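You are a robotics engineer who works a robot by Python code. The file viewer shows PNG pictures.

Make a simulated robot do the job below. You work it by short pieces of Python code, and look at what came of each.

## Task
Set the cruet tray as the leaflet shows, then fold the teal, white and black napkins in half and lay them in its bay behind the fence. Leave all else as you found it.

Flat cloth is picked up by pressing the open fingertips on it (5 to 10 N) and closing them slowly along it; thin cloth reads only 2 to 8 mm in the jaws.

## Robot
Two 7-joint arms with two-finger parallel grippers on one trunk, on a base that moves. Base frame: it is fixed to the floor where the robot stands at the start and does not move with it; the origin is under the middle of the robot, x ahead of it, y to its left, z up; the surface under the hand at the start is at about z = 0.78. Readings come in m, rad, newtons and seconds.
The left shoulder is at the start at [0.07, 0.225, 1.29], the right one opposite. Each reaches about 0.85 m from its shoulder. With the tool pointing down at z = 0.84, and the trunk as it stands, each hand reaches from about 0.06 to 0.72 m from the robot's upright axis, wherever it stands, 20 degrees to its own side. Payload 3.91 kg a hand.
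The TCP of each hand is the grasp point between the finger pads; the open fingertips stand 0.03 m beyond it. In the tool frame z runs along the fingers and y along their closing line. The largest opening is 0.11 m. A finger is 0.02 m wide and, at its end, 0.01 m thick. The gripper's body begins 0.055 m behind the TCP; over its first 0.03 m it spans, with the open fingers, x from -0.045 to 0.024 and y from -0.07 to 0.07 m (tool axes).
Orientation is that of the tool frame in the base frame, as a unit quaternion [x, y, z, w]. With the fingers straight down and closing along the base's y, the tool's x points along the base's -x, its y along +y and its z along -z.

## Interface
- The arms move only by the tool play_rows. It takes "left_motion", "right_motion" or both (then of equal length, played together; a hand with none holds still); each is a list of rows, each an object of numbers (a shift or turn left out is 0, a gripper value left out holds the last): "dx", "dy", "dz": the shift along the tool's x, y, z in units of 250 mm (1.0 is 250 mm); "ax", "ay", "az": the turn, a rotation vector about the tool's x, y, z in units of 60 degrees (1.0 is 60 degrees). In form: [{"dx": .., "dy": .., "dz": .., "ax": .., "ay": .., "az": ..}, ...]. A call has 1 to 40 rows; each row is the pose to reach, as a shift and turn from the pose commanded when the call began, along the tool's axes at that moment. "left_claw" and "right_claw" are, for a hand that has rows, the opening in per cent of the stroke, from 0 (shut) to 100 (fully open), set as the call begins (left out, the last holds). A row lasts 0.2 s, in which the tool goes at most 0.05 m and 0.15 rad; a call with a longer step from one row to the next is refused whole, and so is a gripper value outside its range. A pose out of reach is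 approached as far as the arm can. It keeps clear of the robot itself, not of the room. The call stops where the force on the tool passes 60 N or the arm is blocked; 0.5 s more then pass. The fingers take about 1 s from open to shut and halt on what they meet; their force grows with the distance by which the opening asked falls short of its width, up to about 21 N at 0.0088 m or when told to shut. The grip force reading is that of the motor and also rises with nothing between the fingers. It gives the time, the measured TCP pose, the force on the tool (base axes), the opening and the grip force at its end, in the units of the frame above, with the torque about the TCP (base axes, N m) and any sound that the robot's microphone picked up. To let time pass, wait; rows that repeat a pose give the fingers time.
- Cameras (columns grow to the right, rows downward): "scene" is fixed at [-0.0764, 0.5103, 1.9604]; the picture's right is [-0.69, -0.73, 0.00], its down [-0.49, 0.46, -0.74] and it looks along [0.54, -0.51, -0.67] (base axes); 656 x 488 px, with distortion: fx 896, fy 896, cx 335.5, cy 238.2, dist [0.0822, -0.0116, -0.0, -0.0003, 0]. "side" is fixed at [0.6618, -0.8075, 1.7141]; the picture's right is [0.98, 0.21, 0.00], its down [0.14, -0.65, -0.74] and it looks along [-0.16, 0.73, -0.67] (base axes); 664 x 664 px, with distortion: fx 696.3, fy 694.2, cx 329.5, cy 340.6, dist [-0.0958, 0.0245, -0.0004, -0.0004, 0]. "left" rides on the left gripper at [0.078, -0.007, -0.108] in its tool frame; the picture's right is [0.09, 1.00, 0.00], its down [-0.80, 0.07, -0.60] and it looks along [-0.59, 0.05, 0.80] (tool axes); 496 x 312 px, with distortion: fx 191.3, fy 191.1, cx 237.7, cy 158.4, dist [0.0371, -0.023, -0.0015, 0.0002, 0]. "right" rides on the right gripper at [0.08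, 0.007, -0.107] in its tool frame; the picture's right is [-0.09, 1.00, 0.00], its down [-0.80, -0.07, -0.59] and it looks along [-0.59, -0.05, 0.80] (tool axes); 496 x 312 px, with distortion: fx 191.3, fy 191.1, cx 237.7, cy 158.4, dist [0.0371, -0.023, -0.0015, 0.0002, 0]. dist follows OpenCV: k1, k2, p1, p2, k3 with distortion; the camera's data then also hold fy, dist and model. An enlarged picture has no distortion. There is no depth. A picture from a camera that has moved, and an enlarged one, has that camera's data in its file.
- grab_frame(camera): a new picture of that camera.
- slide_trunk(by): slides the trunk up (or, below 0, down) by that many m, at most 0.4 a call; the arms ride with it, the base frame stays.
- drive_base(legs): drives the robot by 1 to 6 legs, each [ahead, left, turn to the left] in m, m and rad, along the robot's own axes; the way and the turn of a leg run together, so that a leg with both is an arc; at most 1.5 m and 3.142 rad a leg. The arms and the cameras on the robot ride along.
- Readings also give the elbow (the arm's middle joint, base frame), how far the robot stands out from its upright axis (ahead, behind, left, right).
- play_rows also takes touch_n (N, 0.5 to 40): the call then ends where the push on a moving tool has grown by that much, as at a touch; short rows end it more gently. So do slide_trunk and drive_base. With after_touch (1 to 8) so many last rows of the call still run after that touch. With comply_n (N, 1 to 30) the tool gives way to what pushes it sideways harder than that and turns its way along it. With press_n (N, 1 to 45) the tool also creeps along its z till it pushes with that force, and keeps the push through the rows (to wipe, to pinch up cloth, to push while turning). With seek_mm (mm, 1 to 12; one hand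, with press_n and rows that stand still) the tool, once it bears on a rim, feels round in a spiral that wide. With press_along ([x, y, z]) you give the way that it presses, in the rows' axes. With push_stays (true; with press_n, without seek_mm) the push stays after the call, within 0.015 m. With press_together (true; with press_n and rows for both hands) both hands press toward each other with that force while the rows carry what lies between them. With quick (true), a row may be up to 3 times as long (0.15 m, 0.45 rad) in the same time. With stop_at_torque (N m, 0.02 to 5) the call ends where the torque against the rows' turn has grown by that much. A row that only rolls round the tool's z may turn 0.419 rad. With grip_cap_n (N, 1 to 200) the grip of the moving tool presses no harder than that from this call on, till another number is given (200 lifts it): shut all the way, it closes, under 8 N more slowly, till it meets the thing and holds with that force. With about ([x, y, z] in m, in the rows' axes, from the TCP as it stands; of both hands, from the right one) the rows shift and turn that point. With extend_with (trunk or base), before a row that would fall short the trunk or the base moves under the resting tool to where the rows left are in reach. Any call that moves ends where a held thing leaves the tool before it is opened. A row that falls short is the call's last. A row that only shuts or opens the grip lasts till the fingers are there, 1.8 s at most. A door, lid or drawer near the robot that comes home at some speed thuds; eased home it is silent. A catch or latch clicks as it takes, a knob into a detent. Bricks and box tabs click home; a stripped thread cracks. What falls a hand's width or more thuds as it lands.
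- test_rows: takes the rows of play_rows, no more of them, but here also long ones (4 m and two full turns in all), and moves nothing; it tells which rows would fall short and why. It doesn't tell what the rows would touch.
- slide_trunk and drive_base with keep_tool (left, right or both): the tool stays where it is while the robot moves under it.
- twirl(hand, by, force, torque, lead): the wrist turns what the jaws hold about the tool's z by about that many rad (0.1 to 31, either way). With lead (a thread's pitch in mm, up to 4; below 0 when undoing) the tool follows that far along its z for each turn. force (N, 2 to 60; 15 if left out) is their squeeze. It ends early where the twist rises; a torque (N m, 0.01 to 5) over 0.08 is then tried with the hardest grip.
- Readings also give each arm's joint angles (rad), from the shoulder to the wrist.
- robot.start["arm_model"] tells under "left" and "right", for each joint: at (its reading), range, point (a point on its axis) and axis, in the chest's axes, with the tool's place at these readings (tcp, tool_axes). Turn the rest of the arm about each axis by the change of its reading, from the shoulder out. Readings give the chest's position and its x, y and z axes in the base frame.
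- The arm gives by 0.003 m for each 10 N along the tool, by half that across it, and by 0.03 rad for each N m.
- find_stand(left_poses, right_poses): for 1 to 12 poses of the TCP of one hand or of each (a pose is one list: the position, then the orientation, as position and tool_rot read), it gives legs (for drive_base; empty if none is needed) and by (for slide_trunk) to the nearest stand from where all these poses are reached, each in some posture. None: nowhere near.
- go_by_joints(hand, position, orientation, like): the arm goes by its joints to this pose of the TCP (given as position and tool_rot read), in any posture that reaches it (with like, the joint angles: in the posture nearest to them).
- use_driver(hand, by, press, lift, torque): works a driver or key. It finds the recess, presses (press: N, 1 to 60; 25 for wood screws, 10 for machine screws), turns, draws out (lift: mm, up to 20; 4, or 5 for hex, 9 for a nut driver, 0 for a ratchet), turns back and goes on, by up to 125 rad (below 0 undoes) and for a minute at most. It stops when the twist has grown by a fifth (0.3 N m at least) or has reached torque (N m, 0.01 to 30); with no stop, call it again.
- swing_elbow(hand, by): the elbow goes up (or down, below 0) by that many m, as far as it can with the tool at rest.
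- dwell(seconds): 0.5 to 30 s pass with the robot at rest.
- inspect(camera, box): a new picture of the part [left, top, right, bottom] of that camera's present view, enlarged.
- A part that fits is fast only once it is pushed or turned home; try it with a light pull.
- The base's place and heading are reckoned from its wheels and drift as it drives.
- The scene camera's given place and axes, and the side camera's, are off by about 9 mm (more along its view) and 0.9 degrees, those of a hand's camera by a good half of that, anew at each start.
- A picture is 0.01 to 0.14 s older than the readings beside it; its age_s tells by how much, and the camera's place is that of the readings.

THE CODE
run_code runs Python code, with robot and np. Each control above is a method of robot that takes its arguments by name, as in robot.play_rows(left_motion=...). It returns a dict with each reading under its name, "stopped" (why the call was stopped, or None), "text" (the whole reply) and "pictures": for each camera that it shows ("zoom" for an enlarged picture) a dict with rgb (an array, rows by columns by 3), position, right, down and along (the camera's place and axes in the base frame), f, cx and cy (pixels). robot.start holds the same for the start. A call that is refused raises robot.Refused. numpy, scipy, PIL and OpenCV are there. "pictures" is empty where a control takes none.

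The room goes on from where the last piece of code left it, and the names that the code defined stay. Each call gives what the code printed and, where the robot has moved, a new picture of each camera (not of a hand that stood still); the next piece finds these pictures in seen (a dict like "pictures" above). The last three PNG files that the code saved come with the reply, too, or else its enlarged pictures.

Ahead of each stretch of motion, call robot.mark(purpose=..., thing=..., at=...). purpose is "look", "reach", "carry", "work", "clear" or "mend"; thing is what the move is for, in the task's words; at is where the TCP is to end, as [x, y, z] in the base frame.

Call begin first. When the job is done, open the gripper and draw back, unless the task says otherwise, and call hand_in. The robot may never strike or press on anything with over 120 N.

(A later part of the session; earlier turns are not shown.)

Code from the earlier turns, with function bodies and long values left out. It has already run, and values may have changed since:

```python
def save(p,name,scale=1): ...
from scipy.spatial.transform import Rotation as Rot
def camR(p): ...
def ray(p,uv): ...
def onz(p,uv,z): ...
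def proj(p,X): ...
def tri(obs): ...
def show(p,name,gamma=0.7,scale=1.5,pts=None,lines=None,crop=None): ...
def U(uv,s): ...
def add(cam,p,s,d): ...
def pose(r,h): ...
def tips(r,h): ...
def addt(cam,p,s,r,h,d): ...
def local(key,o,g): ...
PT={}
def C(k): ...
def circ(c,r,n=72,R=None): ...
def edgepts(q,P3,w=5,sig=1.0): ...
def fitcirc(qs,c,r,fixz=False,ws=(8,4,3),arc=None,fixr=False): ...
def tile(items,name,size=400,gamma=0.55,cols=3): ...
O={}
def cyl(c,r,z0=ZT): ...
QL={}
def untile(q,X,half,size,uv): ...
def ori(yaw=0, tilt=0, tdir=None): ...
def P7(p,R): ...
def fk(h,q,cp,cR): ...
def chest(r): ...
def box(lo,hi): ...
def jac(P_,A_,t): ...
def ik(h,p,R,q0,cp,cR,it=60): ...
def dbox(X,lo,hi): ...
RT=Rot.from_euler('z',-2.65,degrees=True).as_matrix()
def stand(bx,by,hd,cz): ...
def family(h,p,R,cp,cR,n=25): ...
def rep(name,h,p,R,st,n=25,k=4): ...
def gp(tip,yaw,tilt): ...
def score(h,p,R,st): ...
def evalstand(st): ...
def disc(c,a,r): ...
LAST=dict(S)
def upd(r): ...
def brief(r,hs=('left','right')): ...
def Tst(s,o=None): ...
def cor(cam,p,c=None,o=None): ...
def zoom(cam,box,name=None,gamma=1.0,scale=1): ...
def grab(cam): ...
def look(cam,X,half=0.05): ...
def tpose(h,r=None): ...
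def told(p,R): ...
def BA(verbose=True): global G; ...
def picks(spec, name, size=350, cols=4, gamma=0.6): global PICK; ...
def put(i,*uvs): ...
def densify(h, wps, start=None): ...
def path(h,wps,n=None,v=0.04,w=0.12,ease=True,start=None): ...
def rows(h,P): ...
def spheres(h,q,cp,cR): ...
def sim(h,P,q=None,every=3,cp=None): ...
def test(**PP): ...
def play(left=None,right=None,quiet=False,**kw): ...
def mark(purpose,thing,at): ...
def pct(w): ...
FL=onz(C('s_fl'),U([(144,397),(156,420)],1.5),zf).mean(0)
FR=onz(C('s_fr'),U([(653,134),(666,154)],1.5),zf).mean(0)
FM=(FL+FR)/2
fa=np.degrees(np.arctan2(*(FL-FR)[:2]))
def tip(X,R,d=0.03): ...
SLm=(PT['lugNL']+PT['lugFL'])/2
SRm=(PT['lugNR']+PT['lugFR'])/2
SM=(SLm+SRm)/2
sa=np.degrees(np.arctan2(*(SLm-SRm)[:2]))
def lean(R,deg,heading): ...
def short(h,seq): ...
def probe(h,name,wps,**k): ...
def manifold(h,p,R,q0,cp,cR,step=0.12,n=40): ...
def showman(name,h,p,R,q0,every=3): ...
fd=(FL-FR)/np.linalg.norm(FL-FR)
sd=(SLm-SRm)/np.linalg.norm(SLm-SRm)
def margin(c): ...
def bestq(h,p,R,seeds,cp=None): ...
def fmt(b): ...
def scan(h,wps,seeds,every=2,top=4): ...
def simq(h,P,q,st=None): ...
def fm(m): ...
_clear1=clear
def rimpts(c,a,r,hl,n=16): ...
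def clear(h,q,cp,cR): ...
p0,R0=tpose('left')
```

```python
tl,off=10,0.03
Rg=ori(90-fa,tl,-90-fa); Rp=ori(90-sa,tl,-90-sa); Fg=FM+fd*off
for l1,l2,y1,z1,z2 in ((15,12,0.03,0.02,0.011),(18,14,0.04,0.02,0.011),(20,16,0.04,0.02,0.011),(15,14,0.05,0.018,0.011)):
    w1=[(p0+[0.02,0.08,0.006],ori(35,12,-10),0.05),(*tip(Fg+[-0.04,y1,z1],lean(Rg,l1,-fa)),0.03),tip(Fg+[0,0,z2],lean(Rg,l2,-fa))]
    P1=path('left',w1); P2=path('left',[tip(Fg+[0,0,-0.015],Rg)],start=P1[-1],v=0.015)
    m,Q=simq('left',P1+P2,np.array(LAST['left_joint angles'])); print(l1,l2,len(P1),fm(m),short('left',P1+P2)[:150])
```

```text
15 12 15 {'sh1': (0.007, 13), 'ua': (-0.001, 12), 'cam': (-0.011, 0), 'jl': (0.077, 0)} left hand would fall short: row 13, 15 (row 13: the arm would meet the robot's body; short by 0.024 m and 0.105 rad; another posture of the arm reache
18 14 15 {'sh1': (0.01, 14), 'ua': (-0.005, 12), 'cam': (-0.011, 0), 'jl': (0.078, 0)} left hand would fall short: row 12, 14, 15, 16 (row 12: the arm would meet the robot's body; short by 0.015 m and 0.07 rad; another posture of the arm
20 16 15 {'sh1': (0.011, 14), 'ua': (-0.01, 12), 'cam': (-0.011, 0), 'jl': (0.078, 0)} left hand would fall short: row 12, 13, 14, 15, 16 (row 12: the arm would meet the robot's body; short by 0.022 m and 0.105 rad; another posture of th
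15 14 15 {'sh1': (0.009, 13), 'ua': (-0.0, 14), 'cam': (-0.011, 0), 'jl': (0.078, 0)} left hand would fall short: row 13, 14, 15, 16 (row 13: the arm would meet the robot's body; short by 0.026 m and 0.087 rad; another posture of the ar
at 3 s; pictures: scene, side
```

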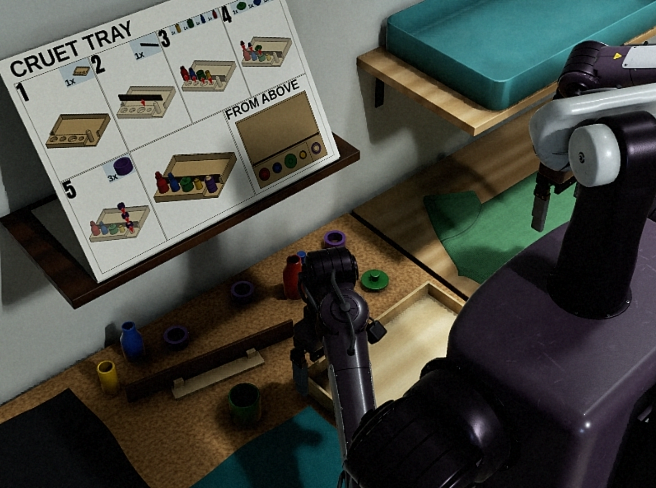

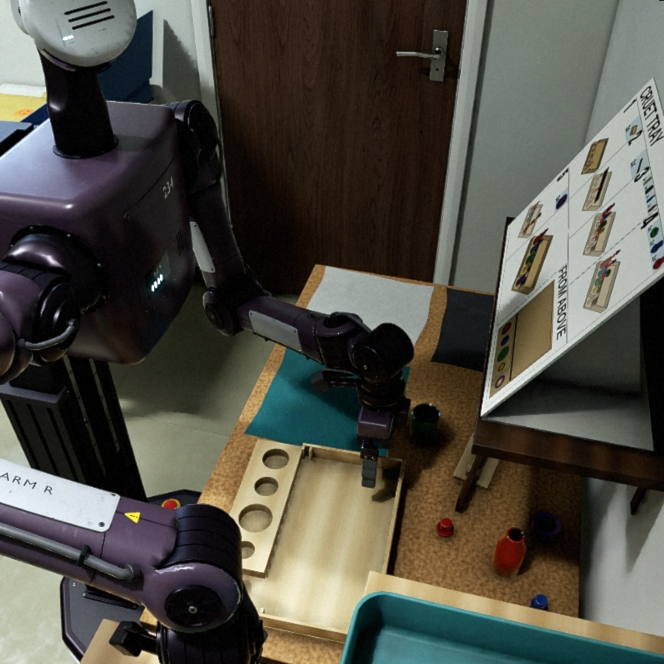

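```python
for tl,off in ((10,0.03),(10,0.04),(15,0.04)):
  Rg=ori(-90-fa,tl); Rp=ori(-90-sa,tl); Fg=FM+fd*off
  for l0 in (18,24):
    w1=[(p0+[0.015,0.03,0.0],ori(4,l0,-5),0.02),(*tip([0.67,0.01,0.862],ori(-55,l0,-20)),0.05),(*tip(Fg+[-0.03,0.008,0.02],lean(Rg,18,-fa)),0.03),tip(Fg+[0,0,0.012],lean(Rg,16,-fa))]
    P1=path('left',w1); P2=path('left',[tip(Fg+[0,0,-0.015],Rg)],start=P1[-1],v=0.015)
    w3=[(*tip(Fg+[0,0,0.002],Rg),0,0.4),(*tip(Fg+[-0.035,0.009,0.010],lean(Rg,10,-fa)),0.02),(*tip(Fg+[-0.068,0.018,0.048],lean(Rg,12,-fa)),0.02),(*tip([0.56,-0.09,0.875],ori(-97,tl)),0.06),tip(SM+sd*off+[0,0,0.04],Rp)]
    P3=path('left',w3,start=P2[-1]); q=np.array(LAST['left_joint angles'])
    for P in(P1,P2,P3):
        m,Q=simq('left',P,q); q=Q[-1]; print(tl,off,l0,len(P),fm(m),q.round(2))
    print('    ',short('left',P1+P2[1::2]+P3[::2]+[tip(SM+sd*off+[0,0,-0.005],Rp)])[:200])
```

```text
10 0.03 18 21 {'sh1': (0.02, 19), 'ua': (-0.009, 16), 'cam': (-0.011, 0), 'jl': (0.105, 0)} [ 0.54 -0.16  0.2   1.23 -0.76 -1.54 -1.2 ]
10 0.03 18 4 {'sh1': (0.023, 0), 'ua': (0.012, 0), 'jl': (0.243, 0)} [ 0.77 -0.12  0.16  0.82 -0.64 -1.63 -1.21]
10 0.03 18 14 {'sh1': (0.013, 3), 'ua': (-0.037, 8), 'cam': (-0.01, 13), 'jl': (0.03, 6)} [-0.05 -0.27 -0.69  1.83 -0.37 -1.87 -0.54]
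     left hand would fall short: row 10, 11, 12, 13, 14, 17, 18, 19, 20, 21, 22, 23, 24, 25, 26 (row 10: the arm would meet the robot's body; short by 0.011 m and 0.105 rad; another posture of the arm reac
10 0.03 24 22 {'sh1': (0.019, 20), 'ua': (-0.01, 17), 'cam': (-0.011, 0), 'jl': (0.105, 0)} [ 0.56 -0.15  0.2   1.21 -0.85 -1.53 -1.12]
10 0.03 24 4 {'sh1': (0.023, 0), 'ua': (0.014, 0), 'jl': (0.255, 0)} [ 0.78 -0.11  0.17  0.79 -0.71 -1.62 -1.15]
10 0.03 24 14 {'sh1': (0.011, 3), 'ua': (-0.037, 8), 'cam': (-0.01, 13), 'jl': (0.03, 6)} [-0.05 -0.27 -0.69  1.83 -0.37 -1.87 -0.54]
     left hand would fall short: row 15, 16, 17, 18, 19, 20, 21, 22, 23, 24, 25, 26, 27, 28, 29, 30, 31, 32 (row 15: the arm would meet the robot's body; short by 0.007 m and 0.07 rad; another posture of t
10 0.04 18 21 {'sh1': (0.02, 19), 'ua': (-0.009, 16), 'cam': (-0.011, 0), 'jl': (0.105, 0)} [ 0.55 -0.15  0.22  1.22 -0.76 -1.54 -1.22]
10 0.04 18 4 {'sh1': (0.023, 0), 'ua': (0.014, 0), 'jl': (0.252, 0)} [ 0.77 -0.11  0.18  0.81 -0.64 -1.63 -1.23]
10 0.04 18 14 {'sh1': (0.011, 3), 'ua': (-0.037, 8), 'cam': (-0.009, 13), 'jl': (0.03, 6)} [-0.07 -0.26 -0.67  1.86 -0.37 -1.88 -0.56]
     left hand would fall short: row 10, 11, 12, 13, 14, 17, 18, 19, 20, 21, 22, 23, 24, 25, 26 (row 10: the arm would meet the robot's body; short by 0.011 m and 0.105 rad; another posture of the arm reac
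10 0.04 24 22 {'sh1': (0.019, 20), 'ua': (-0.01, 17), 'cam': (-0.011, 0), 'jl': (0.105, 0)} [ 0.56 -0.14  0.22  1.2  -0.85 -1.53 -1.13]
10 0.04 24 4 {'sh1': (0.023, 0), 'ua': (0.015, 0), 'jl': (0.264, 0)} [ 0.79 -0.1   0.18  0.78 -0.71 -1.62 -1.16]
10 0.04 24 14 {'sh1': (0.01, 3), 'ua': (-0.037, 8), 'cam': (-0.009, 13), 'jl': (0.03, 6)} [-0.07 -0.26 -0.67  1.86 -0.37 -1.88 -0.56]
     left hand would fall short: row 15, 16, 17, 18, 19, 20, 21, 22, 23, 24, 25, 26, 27, 28, 29, 30, 31, 32 (row 15: the arm would meet the robot's body; short by 0.008 m and 0.087 rad; another posture of 
15 0.04 18 21 {'sh1': (0.024, 20), 'ua': (-0.017, 16), 'cam': (-0.011, 0), 'jl': (0.105, 0)} [ 0.58 -0.2   0.35  1.18 -0.78 -1.57 -1.31]
15 0.04 18 4 {'sh1': (0.022, 0), 'ua': (0.01, 0), 'jl': (0.212, 0)} [ 0.79 -0.12  0.28  0.77 -0.62 -1.63 -1.3 ]
15 0.04 18 14 {'sh1': (0.014, 3), 'ua': (-0.037, 7), 'cam': (0.004, 13), 'jl': (0.03, 4)} [-0.11 -0.23 -0.68  1.91 -0.16 -1.81 -0.76]
     left hand would fall short: row 10, 11, 12, 14, 16, 17, 18, 19, 20, 21, 22, 23, 24, 25, 26 (row 10: the arm would meet the robot's body; short by 0.012 m and 0.105 rad; another posture of the arm reac
15 0.04 24 22 {'sh1': (0.025, 21), 'ua': (-0.019, 17), 'cam': (-0.011, 0), 'jl': (0.104, 18)} [ 0.6  -0.19  0.36  1.16 -0.87 -1.56 -1.22]
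15 0.04 24 4 {'sh1': (0.024, 0), 'ua': (0.012, 0), 'jl': (0.225, 0)} [ 0.81 -0.11  0.28  0.74 -0.7  -1.62 -1.23]
15 0.04 24 14 {'sh1': (0.012, 3), 'ua': (-0.037, 7), 'cam': (0.004, 13), 'jl': (0.03, 4)} [-0.11 -0.23 -0.68  1.91 -0.16 -1.81 -0.76]
     left hand would fall short: row 15, 16, 17, 18, 19, 20, 21, 22, 23, 24, 25, 26, 27, 28, 29, 30, 31, 32 (row 15: the arm would meet the robot's body; short by 0.013 m and 0.122 rad; another posture of
at 3 s; pictures: scene, side
```

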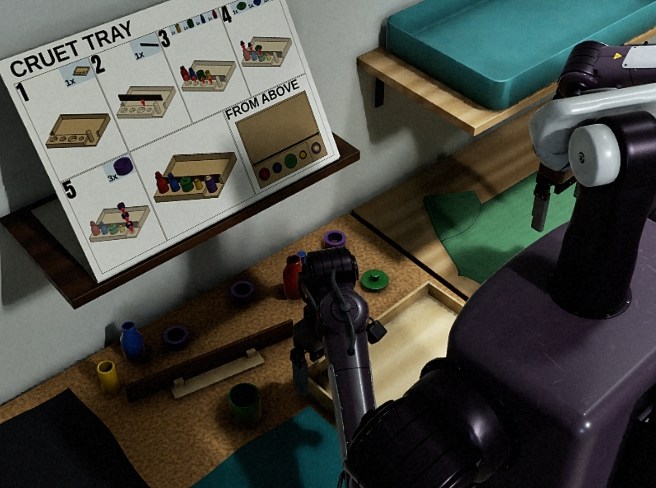

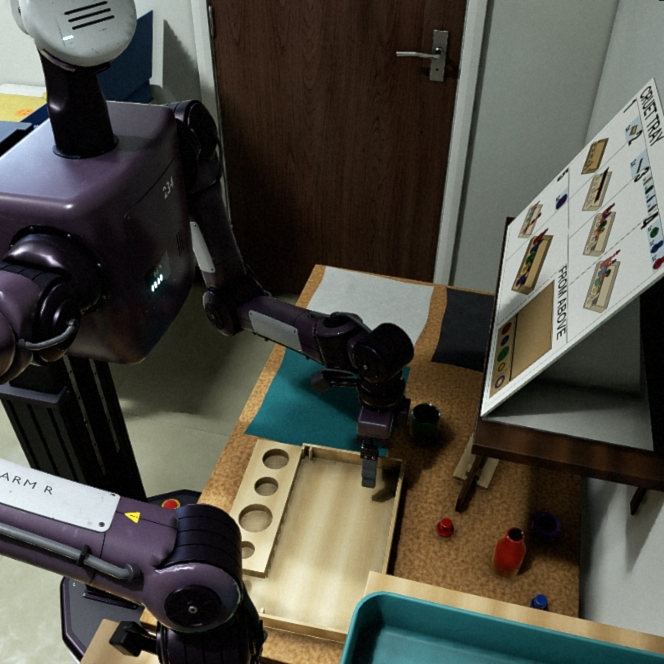

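```python
for tl,off in ((0,0.035),(0,0.05),(5,0.035)):
  Rg=ori(90-fa,tl,-90-fa); Rp=ori(90-sa,tl,-90-sa); Fg=FM+fd*off
  for l0 in (16,20):
    w1=[(p0+[0.02,0.08,0.008],ori(35,12,0),0.05),(*tip(Fg+[-0.035,0.01,0.02],lean(Rg,l0+2,-fa)),0.03),tip(Fg+[0,0,0.012],lean(Rg,l0,-fa))]
    P1=path('left',w1); P2=path('left',[tip(Fg+[0,0,-0.015],Rg)],start=P1[-1],v=0.015)
    w3=[(*tip(Fg+[0,0,0.001],Rg),0,0.4),(*tip(Fg+[-0.035,0.009,0.008],lean(Rg,10,-fa)),0.02),(*tip(Fg+[-0.068,0.018,0.046],lean(Rg,12,-fa)),0.02),(*tip([0.55,-0.06,0.872],ori(82,tl,-90)),0.06),tip(SM+sd*off+[0,0,0.036],Rp)]
    P3=path('left',w3,start=P2[-1]); q=np.array(LAST['left_joint angles'])
    for P in(P1,P2,P3):
        m,Q=simq('left',P,q); q=Q[-1]; print(tl,off,l0,len(P),fm(m),q.round(2))
    print('    ',short('left',P1+P2+P3+[tip(SM+sd*off+[0,0,-0.005],Rp)])[:200])
```

```text
0 0.035 16 14 {'sh1': (0.014, 13), 'ua': (0.003, 0), 'cam': (-0.011, 0), 'jl': (0.077, 0)} [ 0.48 -0.13 -0.19  1.31  0.48 -1.53  1.06]
0 0.035 16 4 {'sh1': (0.016, 0), 'ua': (0.011, 0), 'jl': (0.259, 3)} [ 0.71 -0.14 -0.21  0.91  0.45 -1.64  1.12]
0 0.035 16 14 {'sh1': (0.014, 2), 'ua': (-0.011, 13), 'cam': (0.026, 3), 'jl': (0.031, 12), 'err': (-0.093, 9)} [ 0.14 -0.18 -0.91  1.74  0.01 -1.97  2.49]
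     left hand would fall short: row 27, 28, 31 (row 27: joint 6 at its end (1 is at the shoulder); short by 0.006 m and 0.0 rad; another posture of the arm reaches the last pose; )
0 0.035 20 14 {'sh1': (0.022, 13), 'ua': (0.003, 0), 'cam': (-0.011, 0), 'jl': (0.077, 0)} [ 0.43 -0.15 -0.16  1.38  0.48 -1.46  1.04]
0 0.035 20 5 {'sh1': (0.019, 0), 'ua': (0.007, 0), 'jl': (0.259, 4)} [ 0.71 -0.14 -0.21  0.9   0.45 -1.64  1.12]
0 0.035 20 14 {'sh1': (0.014, 2), 'ua': (-0.011, 13), 'cam': (0.025, 3), 'jl': (0.03, 6), 'err': (-0.092, 9)} [ 0.14 -0.18 -0.91  1.74  0.01 -1.97  2.49]
     left hand would fall short: row 28, 29, 32 (row 28: joint 6 at its end (1 is at the shoulder); short by 0.006 m and 0.0 rad; another posture of the arm reaches the last pose; )
0 0.05 16 14 {'sh1': (0.014, 13), 'ua': (0.003, 0), 'cam': (-0.011, 0), 'jl': (0.077, 0)} [ 0.49 -0.13 -0.15  1.31  0.47 -1.53  1.03]
0 0.05 16 4 {'sh1': (0.015, 0), 'ua': (0.013, 0), 'jl': (0.275, 3)} [ 0.72 -0.13 -0.18  0.9   0.44 -1.63  1.1 ]
0 0.05 16 14 {'sh1': (0.014, 2), 'ua': (-0.005, 13), 'cam': (0.024, 3), 'jl': (0.03, 7), 'err': (-0.093, 9)} [ 0.12 -0.15 -0.88  1.79  0.   -1.98  2.47]
     left hand would fall short: row 28, 29 (row 28: joint 6 at its end (1 is at the shoulder); short by 0.038 m and 0.035 rad; another posture of the arm reaches the last pose; )
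0 0.05 20 14 {'sh1': (0.019, 13), 'ua': (0.003, 0), 'cam': (-0.011, 0), 'jl': (0.077, 0)} [ 0.43 -0.15 -0.13  1.37  0.47 -1.46  1.01]
0 0.05 20 5 {'sh1': (0.019, 0), 'ua': (0.009, 0), 'jl': (0.265, 0)} [ 0.72 -0.13 -0.18  0.9   0.45 -1.63  1.09]
0 0.05 20 14 {'sh1': (0.014, 2), 'ua': (-0.005, 13), 'cam': (0.023, 3), 'jl': (0.03, 7), 'err': (-0.093, 9)} [ 0.12 -0.15 -0.88  1.79  0.   -1.98  2.47]
     left hand would fall short: row 29, 30 (row 29: joint 6 at its end (1 is at the shoulder); short by 0.038 m and 0.035 rad; another posture of the arm reaches the last pose; )
5 0.035 16 14 {'sh1': (0.012, 13), 'ua': (0.001, 12), 'cam': (-0.011, 0), 'jl': (0.077, 0)} [ 0.49 -0.19 -0.07  1.3   0.47 -1.54  0.97]
5 0.035 16 4 {'sh1': (0.013, 0), 'ua': (0.006, 0), 'cam': (0.028, 1), 'jl': (0.223, 0)} [ 0.72 -0.16 -0.1   0.89  0.45 -1.64  1.05]
5 0.035 16 14 {'sh1': (0.012, 2), 'ua': (-0.007, 13), 'cam': (0.02, 3), 'jl': (0.03, 7)} [ 0.09 -0.16 -0.88  1.8   0.08 -1.91  2.39]
     left hand would fall short: row 13, 14 (row 13: the arm would meet the robot's body; short by 0.021 m and 0.035 rad; another posture of the arm reaches the last pose; )
5 0.035 20 14 {'sh1': (0.017, 13), 'ua': (-0.007, 12), 'cam': (-0.011, 0), 'jl': (0.077, 0)} [ 0.44 -0.22 -0.04  1.37  0.46 -1.48  0.94]
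5 0.035 20 5 {'sh1': (0.017, 0), 'ua': (0.0, 0), 'cam': (0.028, 2), 'jl': (0.2, 0)} [ 0.73 -0.16 -0.1   0.89  0.46 -1.64  1.05]
5 0.035 20 14 {'sh1': (0.012, 2), 'ua': (-0.007, 13), 'cam': (0.019, 3), 'jl': (0.03, 7)} [ 0.09 -0.16 -0.88  1.8   0.08 -1.91  2.39]
     left hand would fall short: row 12, 13, 14, 15, 16 (row 12: the arm would meet the robot's body; short by 0.01 m and 0.052 rad; another posture of the arm reaches the last pose; )
at 3 s; pictures: scene, side
```

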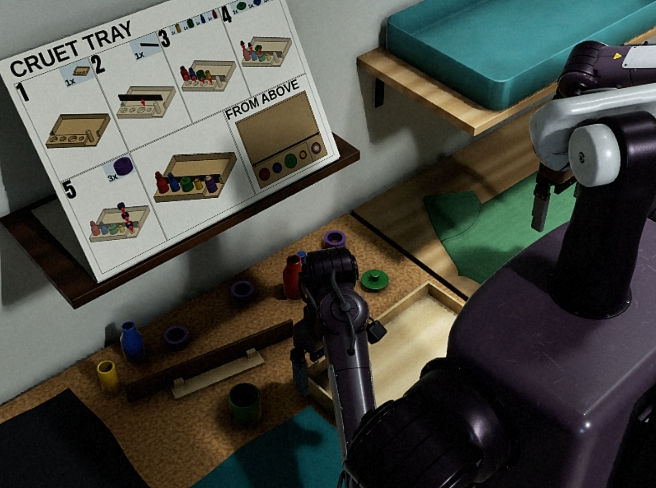

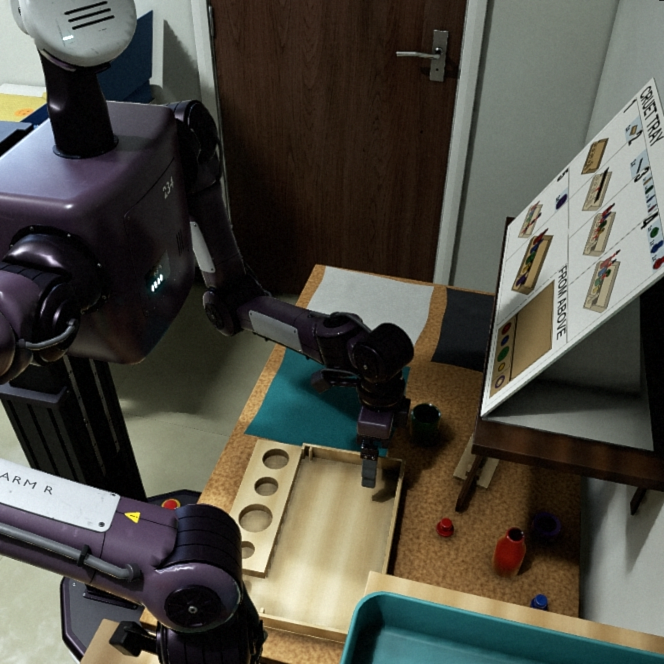

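```python
tl,off,l0=2,0.04,17
Rg=ori(90-fa,tl,-90-fa); Rp=ori(90-sa,tl,-90-sa); Fg=FM+fd*off
w1=[(p0+[0.02,0.08,0.010],ori(35,12,0),0.05),(*tip(Fg+[-0.035,0.01,0.02],lean(Rg,l0+1,-fa)),0.03),tip(Fg+[0,0,0.012],lean(Rg,l0,-fa))]
P1=path('left',w1); P2=path('left',[tip(Fg+[0,0,-0.015],Rg)],start=P1[-1],v=0.015)
w3=[(*tip(Fg+[0,0,0.001],Rg),0,0.4),(*tip(Fg+[-0.035,0.009,0.008],lean(Rg,10,-fa)),0.02),(*tip(Fg+[-0.068,0.018,0.046],lean(Rg,12,-fa)),0.02),(*tip([0.56,-0.07,0.87],lean(ori(82,tl,-90),10,-8)),0.06),tip(SM+sd*off+[0,0,0.036],Rp)]
P3=path('left',w3,start=P2[-1])
t=short('left',P1+P2+P3+[tip(SM+sd*off+[0,0,-0.005],Rp)]); print(t)
PR=path('right',[([0.385,-0.51,0.955],ori(20,10))],n=len(P1)); t2=short('right',PR); print(t2)
if t.startswith('every') and t2.startswith('every'):
    mark('reach','fence',P1[-1][0]); play(left=P1,right=PR,left_claw=pct(0.032),right_claw=pct(0.065))
```

```text
every row is in reach
every row is in reach
t 7.3 stopped: None
  left [0.7595 0.0436 0.8665] F [-1.7, 1.2, 1.5] T [-0.4, -0.09, 0.07] open 0.0318 grip 0.1 elbow [0.358, 0.087, 0.984] q [0.461, -0.154, -0.124, 1.346, 0.476, -1.524, 1.004]
  right [ 0.3832 -0.5089  0.9553] F [0.4, -0.7, 0.5] T [0.22, -0.1, -0.05] open 0.0651 grip 0.0 elbow [0.134, -0.543, 1.42] q [0.443, 2.334, -1.08, 2.445, -0.583, 0.106, 1.593]
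  > left joints allow a turn about the tool's z of: [6.283, -0.698]
  > right joints allow a turn about the tool's z of: [1.396, -4.712]
   true [0.7615 0.0422 0.8665] err mm [-0.4  0.7 -0.2] deg [0.03 0.03 0.02]
   true [ 0.3841 -0.5095  0.9553] err mm [-0.9  0.5  0.3] deg [-0.01 -0.14  0.11]
at 7 s; pictures: scene, right, left, side
```

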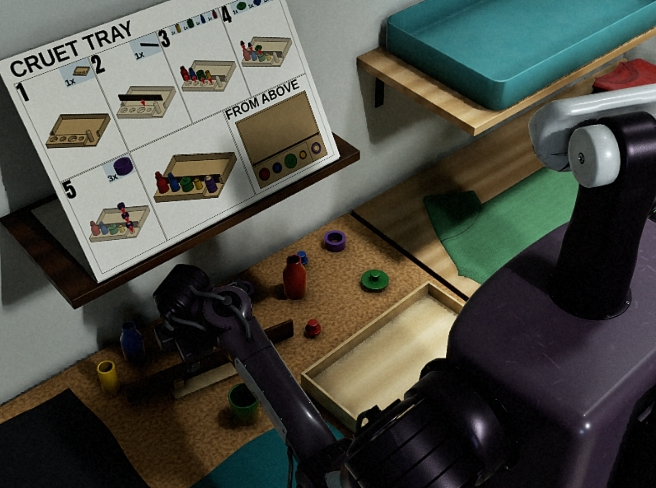

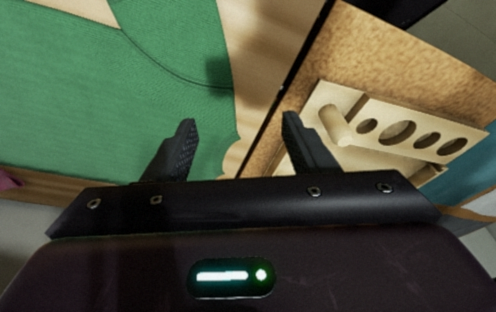

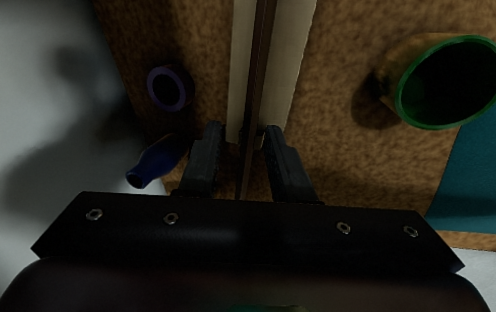

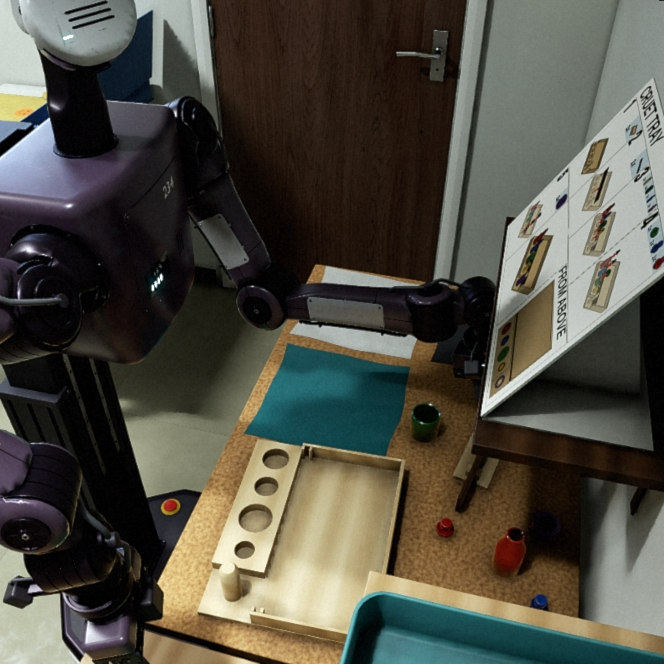

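```python
fn=np.array([fd[1],-fd[0],0])
for n in ['ycup','bbot','ring1','ring3']:
    O[n][:3]=onz(cor('scene',QL[n]['raw']),proj(QL[n],O[n][:3])[0],O[n][2])
FLines=[np.linspace(FR+s*0.00275*fn,FL+s*0.00275*fn,20) for s in(-1,1)]
qf=look('left',Fg+[0,0,0]-fd*0.03,0.07)
it=[(qf,Fg-fd*0.03,0.06,FLines)]
QH={}
for n in ['gcup','ring1','bbot']:
    q=look('left',O[n][:3],0.045); QH[n]=q; it.append((q,O[n][:3],0.04,[circ(O[n][:3],O[n][3])]))
tile(it,'a.png',size=600,cols=2,gamma=0.5)
```

```text
at 7 s; pictures: a.png
```

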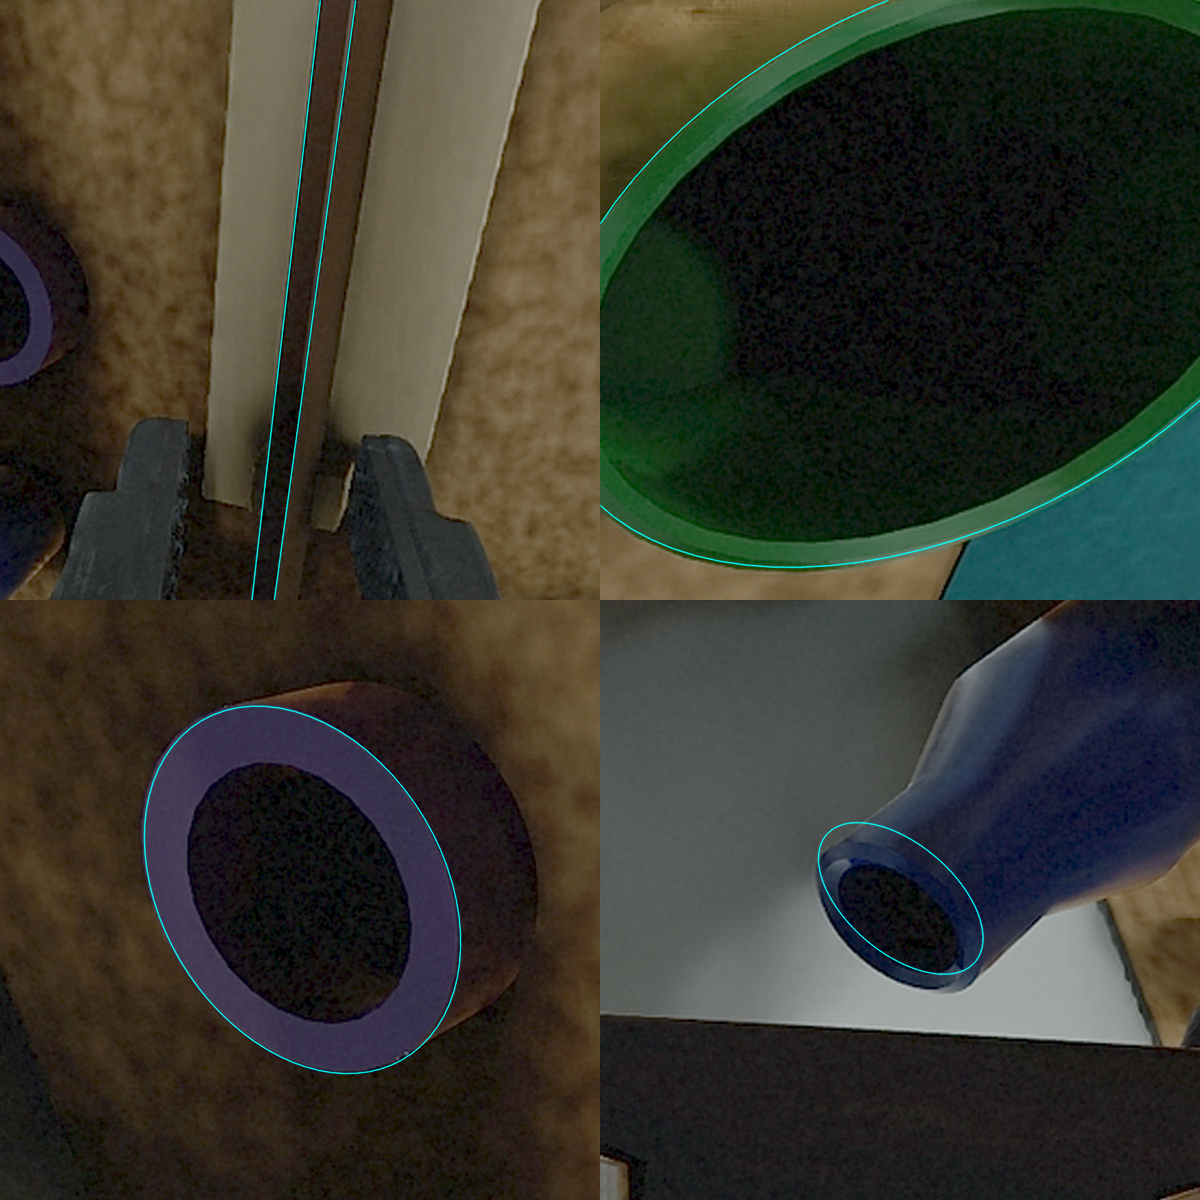

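```python
qs=cor('scene',QL['bbot']['raw'])
O['bbot']=fitcirc([qs,QH['bbot']],onz(qs,proj(qs,O['bbot'][:3])[0],0.853),0.011,ws=(5,3,2)); print(O['bbot'])
O['ring1']=fitcirc([cor('scene',QL['ring1']['raw']),QH['ring1']],O['ring1'][:3],0.021,ws=(4,2)); print(O['ring1'])
O['gcup']=fitcirc([look('scene',O['gcup'][:3]),look('side',O['gcup'][:3]),QH['gcup']],O['gcup'][:3],0.025,ws=(4,2)); print(O['gcup'])
def hold(h,n=1): return [tpose(h)]*n
P2=path('left',[tip(Fg+[0,0,-0.015],Rg)],v=0.012,w=0.08)
mark('reach','fence',P2[-1][0]); play(left=P2)
```

```text
[0.8799 0.078  0.8536 0.011 ]
[0.8552 0.0081 0.7981 0.0211]
[0.6521 0.0182 0.8289 0.025 ]
t 8.8 stopped: None
  left [0.7687 0.0416 0.8415] F [-1.4, 1.9, 1.9] T [-0.35, -0.16, -0.14] open 0.0318 grip 0.0 elbow [0.414, 0.091, 1.026] q [0.702, -0.14, -0.161, 0.935, 0.459, -1.651, 1.077]
  > left joints allow a turn about the tool's z of: [1.396, -2.793]
   true [0.7707 0.0402 0.8415] err mm [0.3 0.8 0.5] deg [-0.06 -0.16  0.12]
at 9 s; pictures: scene, left, side, 219_zoom.png, 221_zoom.png
```

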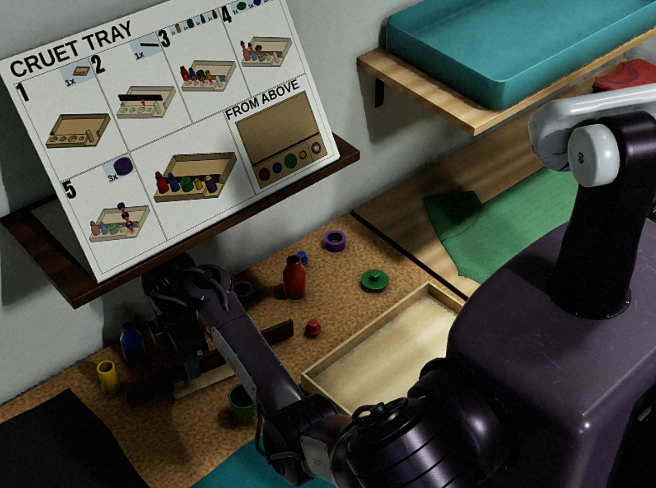

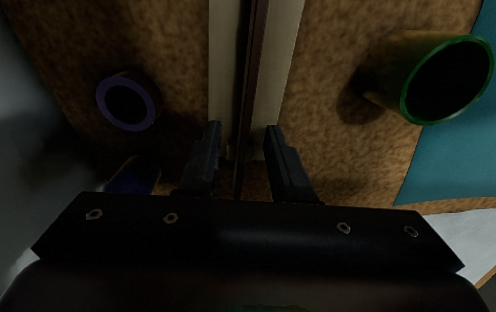

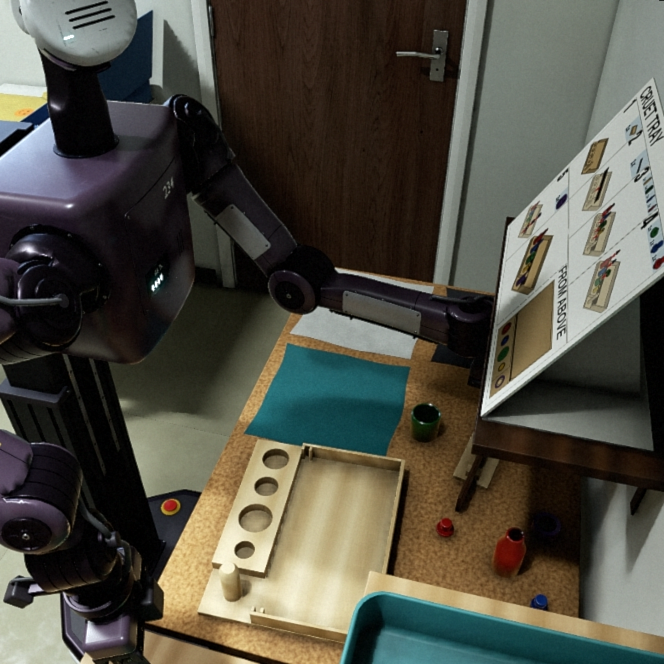

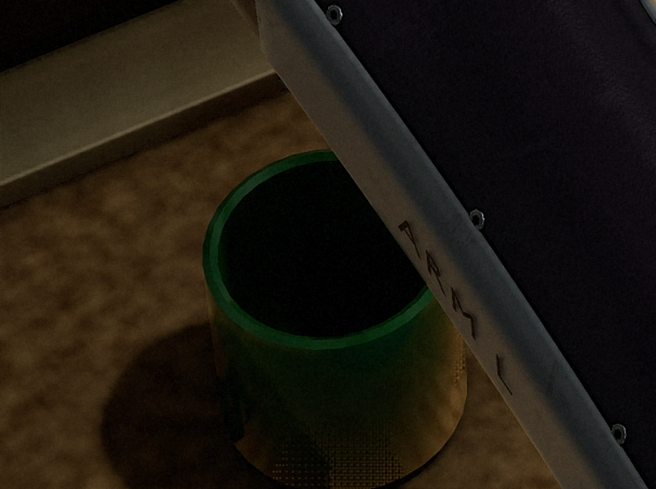

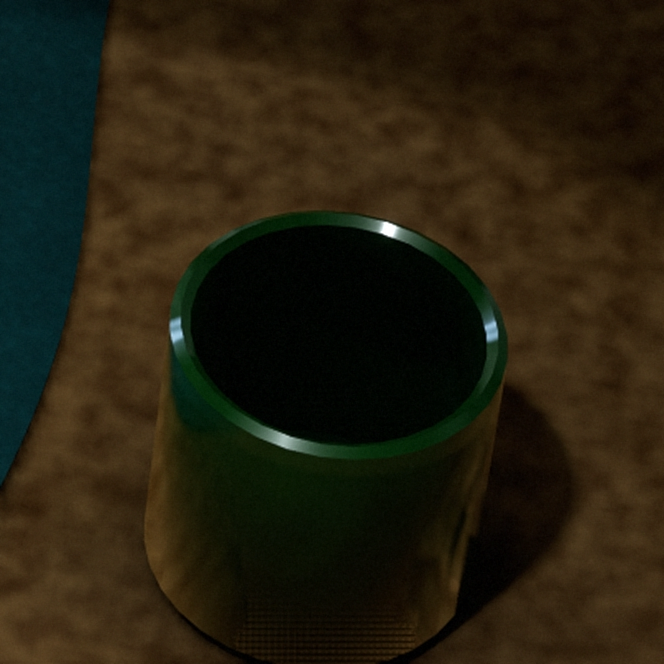

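```python
def grip(h,claw,**kw): return play(**{h:hold(h),h+'_claw':claw},**kw)
grip('left',0)
GRASP=tpose('left')
p,R=GRASP
P=path('left',[(p+[0,0,0.017],R)],v=0.008)
mark('carry','fence',P[-1][0]); play(left=P)
def held(h,X,G_=None):
    g=GRASP if G_ is None else G_; p,R=tpose(h); return p+R.apply(g[1].inv().apply(np.array(X,float)-g[0]))
def fenceL():
    L=[]
    for s in(-1,1):
        a=FR+s*0.00275*fn; b=FL+s*0.00275*fn; d=np.array([0,0,-0.04]); L.append(held('left',[a,b,b+d,a+d,a]))
    return L
it=[]
for cam,X in(('scene',FL),('scene',FR),('side',FR),('scene',FM-fd*0.06)):
    Xh=held('left',X-[0,0,0.02]); it.append((look(cam,Xh,0.06),Xh,0.05,fenceL()))
tile(it,'a.png',size=550,cols=2,gamma=0.45)
```

```text
t 9.8 stopped: None
  left [0.7679 0.0409 0.8408] F [-1.7, 2.1, 2.1] T [-0.51, -0.23, -0.1] open 0.0053 grip 21.3 elbow [0.414, 0.091, 1.026] q [0.7, -0.14, -0.162, 0.937, 0.459, -1.651, 1.077]
  > left joints allow a turn about the tool's z of: [1.396, -2.793]
   true [0.7699 0.0395 0.8408] err mm [-0.8 -0.7 -0.7] deg [0. 0. 0.]
t 10.9 stopped: None
  left [0.7686 0.0408 0.8577] F [-0.1, 0.5, -0.2] T [0.07, -0.14, -0.15] open 0.0053 grip 21.2 elbow [0.416, 0.0941, 1.027] q [0.707, -0.129, -0.183, 0.972, 0.469, -1.698, 1.079]
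  > left joints allow a turn about the tool's z of: [1.222, -2.793]
   true [0.7706 0.0394 0.8577] err mm [ 0.7 -0.1 -0.1] deg [ 0.09  0.07 -0.  ]
at 11 s; pictures: scene, left, side, a.png
```

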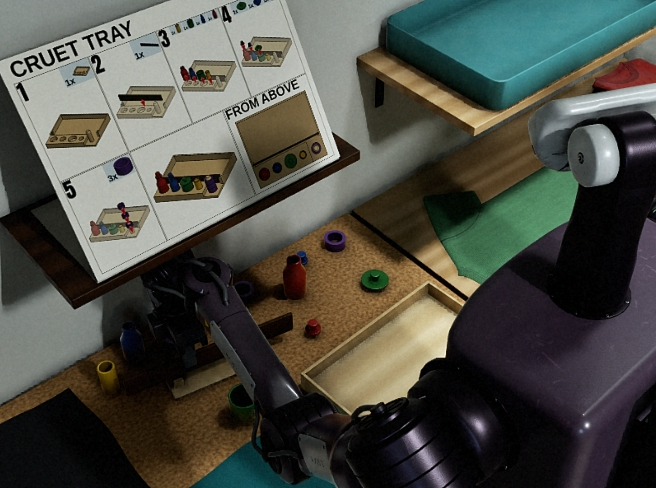

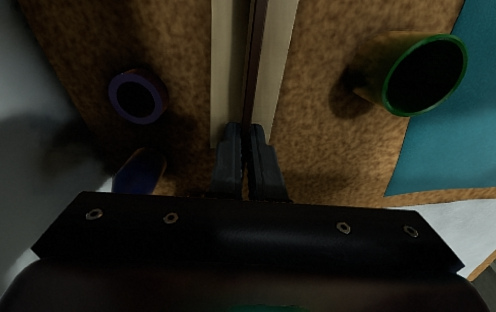

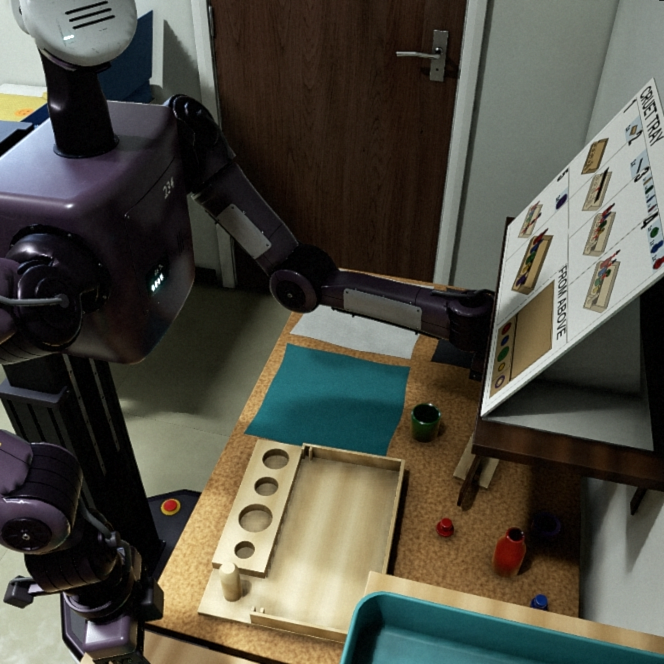

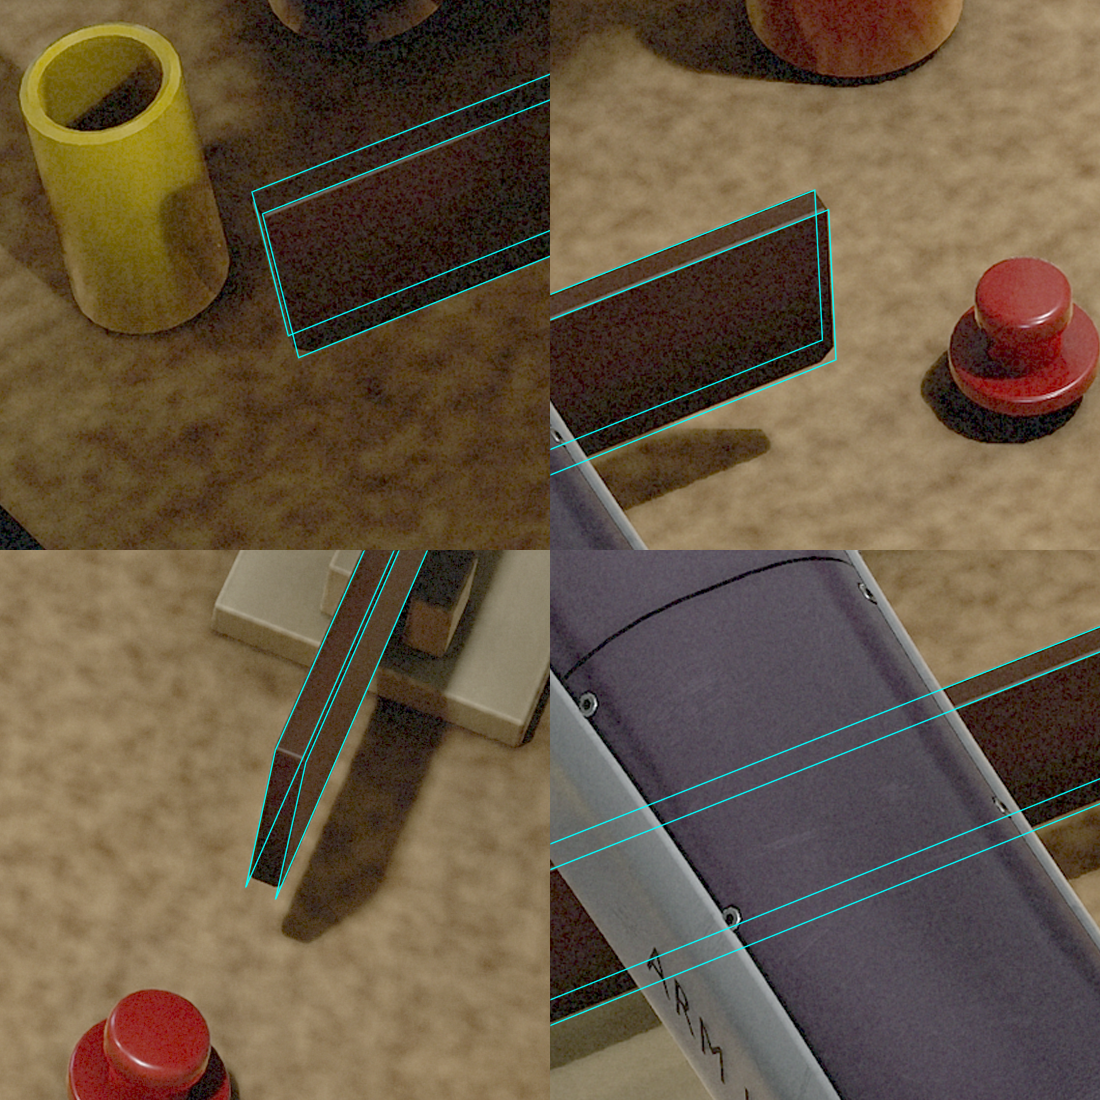

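```python
Rd=Rot.from_euler('z',fa-sa,degrees=True)
def fence_pose(ztop):
    c=np.array([SM[0],SM[1],ztop]); return c+Rd.apply(GRASP[0]-FM),Rd*GRASP[1]
Rg=GRASP[1]
w3=[(*tip(Fg+[-0.035,0.009,0.009],lean(Rg,10,-fa)),0.02,0.6),(*tip(Fg+[-0.066,0.017,0.048],lean(Rg,12,-fa)),0.02,0.7),(*tip([0.56,-0.07,0.872],lean(ori(82,tl,-90),10,-8)),0.06),fence_pose(0.8655)]
P3=path('left',w3); m,Q=simq('left',P3,np.array(LAST['left_joint angles'])); print(fm(m)); t=short('left',P3+[fence_pose(0.829)]); print(t)
def fpts(p,R): 
    X=np.linspace(FR,FL,30)-[0,0,0.04]; return p+R.apply(GRASP[1].inv().apply(X-GRASP[0]))
for p,R in P3:
    X=fpts(p,R); d=np.linalg.norm(X[:,:2]-O['gcup'][:2],axis=1); dp=np.linalg.norm(X[:,:2]-PT['post'][:2],axis=1).min(); print(X[:,2].min().round(4),X[:,0].min().round(3),d.min().round(3),dp.round(3),end=' | ')
if t.startswith('every'):
    mark('carry','fence',P3[-1][0]); play(left=P3)
    it=[]
    for cam,X in(('side',SLm),('side',SRm),('right',SLm),('right',SRm)):
        it.append((look(cam,X+[0,0,.01],0.04),X+[0,0,.01],0.03,fenceL()+[[PT['lug'+a+b]] for a in'NF' for b in'LR']))
    tile(it,'a.png',size=550,cols=2,gamma=0.55)
```

```text
{'sh1': (0.011, 2), 'ua': (0.004, 14), 'cam': (0.022, 4), 'jl': (0.03, 12)}
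every row is in reach
0.8039 0.718 0.105 0.363 | 0.8062 0.709 0.095 0.356 | 0.8114 0.696 0.081 0.348 | 0.8278 0.679 0.064 0.338 | 0.8467 0.661 0.046 0.324 | 0.8494 0.636 0.024 0.291 | 0.8489 0.612 0.003 0.256 | 0.8485 0.588 0.022 0.221 | 0.8478 0.564 0.046 0.187 | 0.8457 0.543 0.07 0.153 | 0.842 0.524 0.097 0.12 | 0.8369 0.507 0.13 0.091 | 0.8317 0.491 0.165 0.067 | 0.8277 0.478 0.195 0.055 | 0.8255 0.469 0.212 0.047 | t 14.3 stopped: None
  left [ 0.4666 -0.1957  0.8812] F [-0.4, 3.4, 0.8] T [-0.53, 0.14, 0.11] open 0.0053 grip 20.6 elbow [0.31, 0.101, 0.959] q [0.323, -0.056, -1.161, 1.754, 0.726, -2.0, 2.053]
  > left joints allow a turn about the tool's z of: [1.571, -0.873]
   true [ 0.4682 -0.1965  0.8812] err mm [-1.  -0.   0.9] deg [ 0.24 -0.14 -0.19]
at 14 s; pictures: scene, left, side, a.png
```

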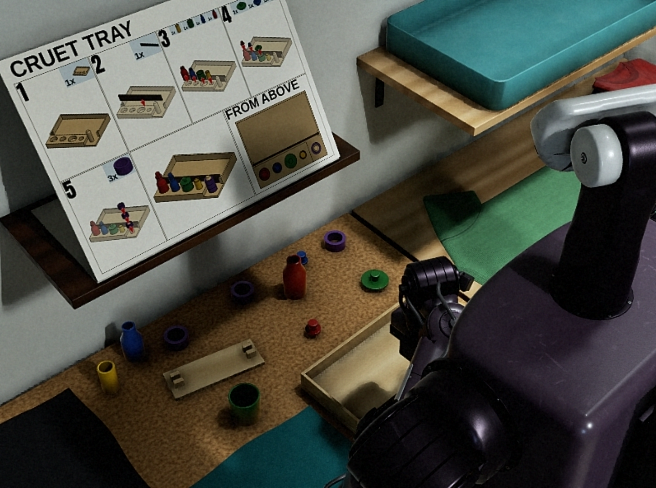

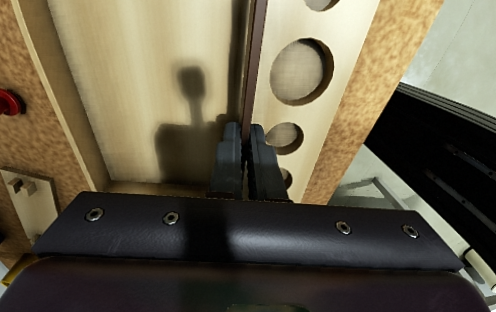

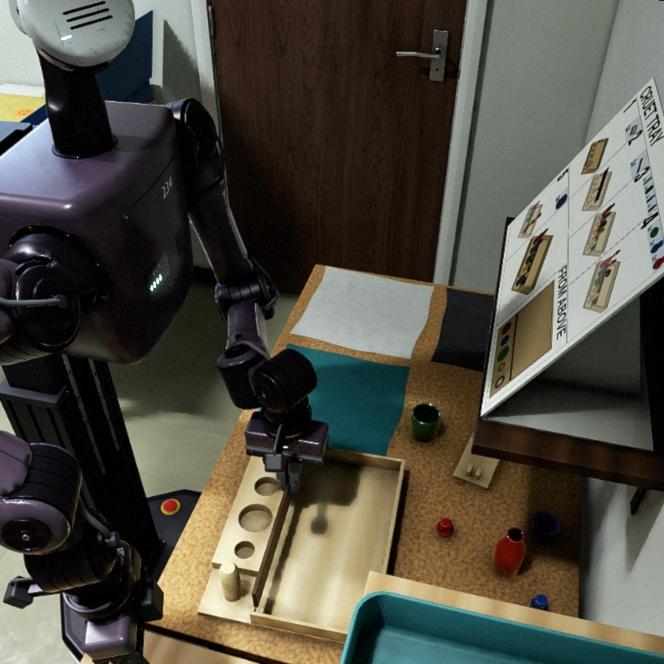

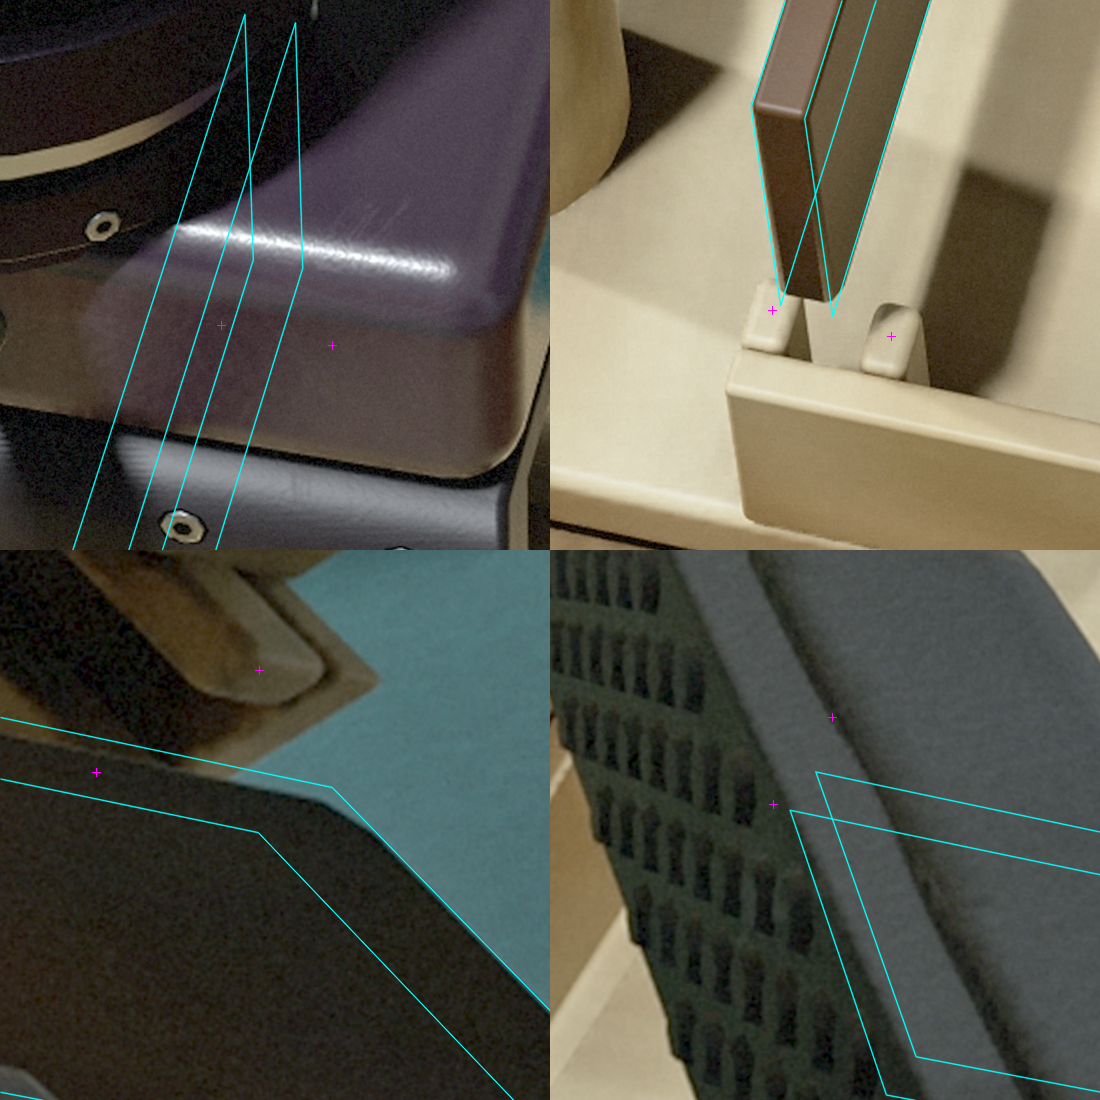

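```python
for n in ['h1','h2','h3','h4']: O[n][:3]=O[n][:3]*0.5+PT[n]*0.5
X=np.array([0.455,-0.25,0.83])
q=look('left',X,0.07)
L=fenceL()+[circ(O[n][:3],O[n][3]) for n in('h1','h2','h3')]+[np.linspace(PT['B_fr'],PT['B_fr']+PT['B_nl']-PT['B_nr'],10),np.linspace(PT['B_nr'],PT['B_nl'],10)]
L=[np.vstack([np.linspace(a,b,12) for a,b in zip(l[:-1],l[1:])]) if len(l)==5 else l for l in L]
L=[l[((l-q['position'])@q['along'])>0.03] for l in L]
X2=np.array([0.468,-0.15,0.835]); q2=look('right',X2,0.08)
tile([(q,X,0.06,L),(q2,X2,0.07,L)],'a.png',size=800,gamma=0.6)
```

```text
at 14 s; pictures: a.png
```

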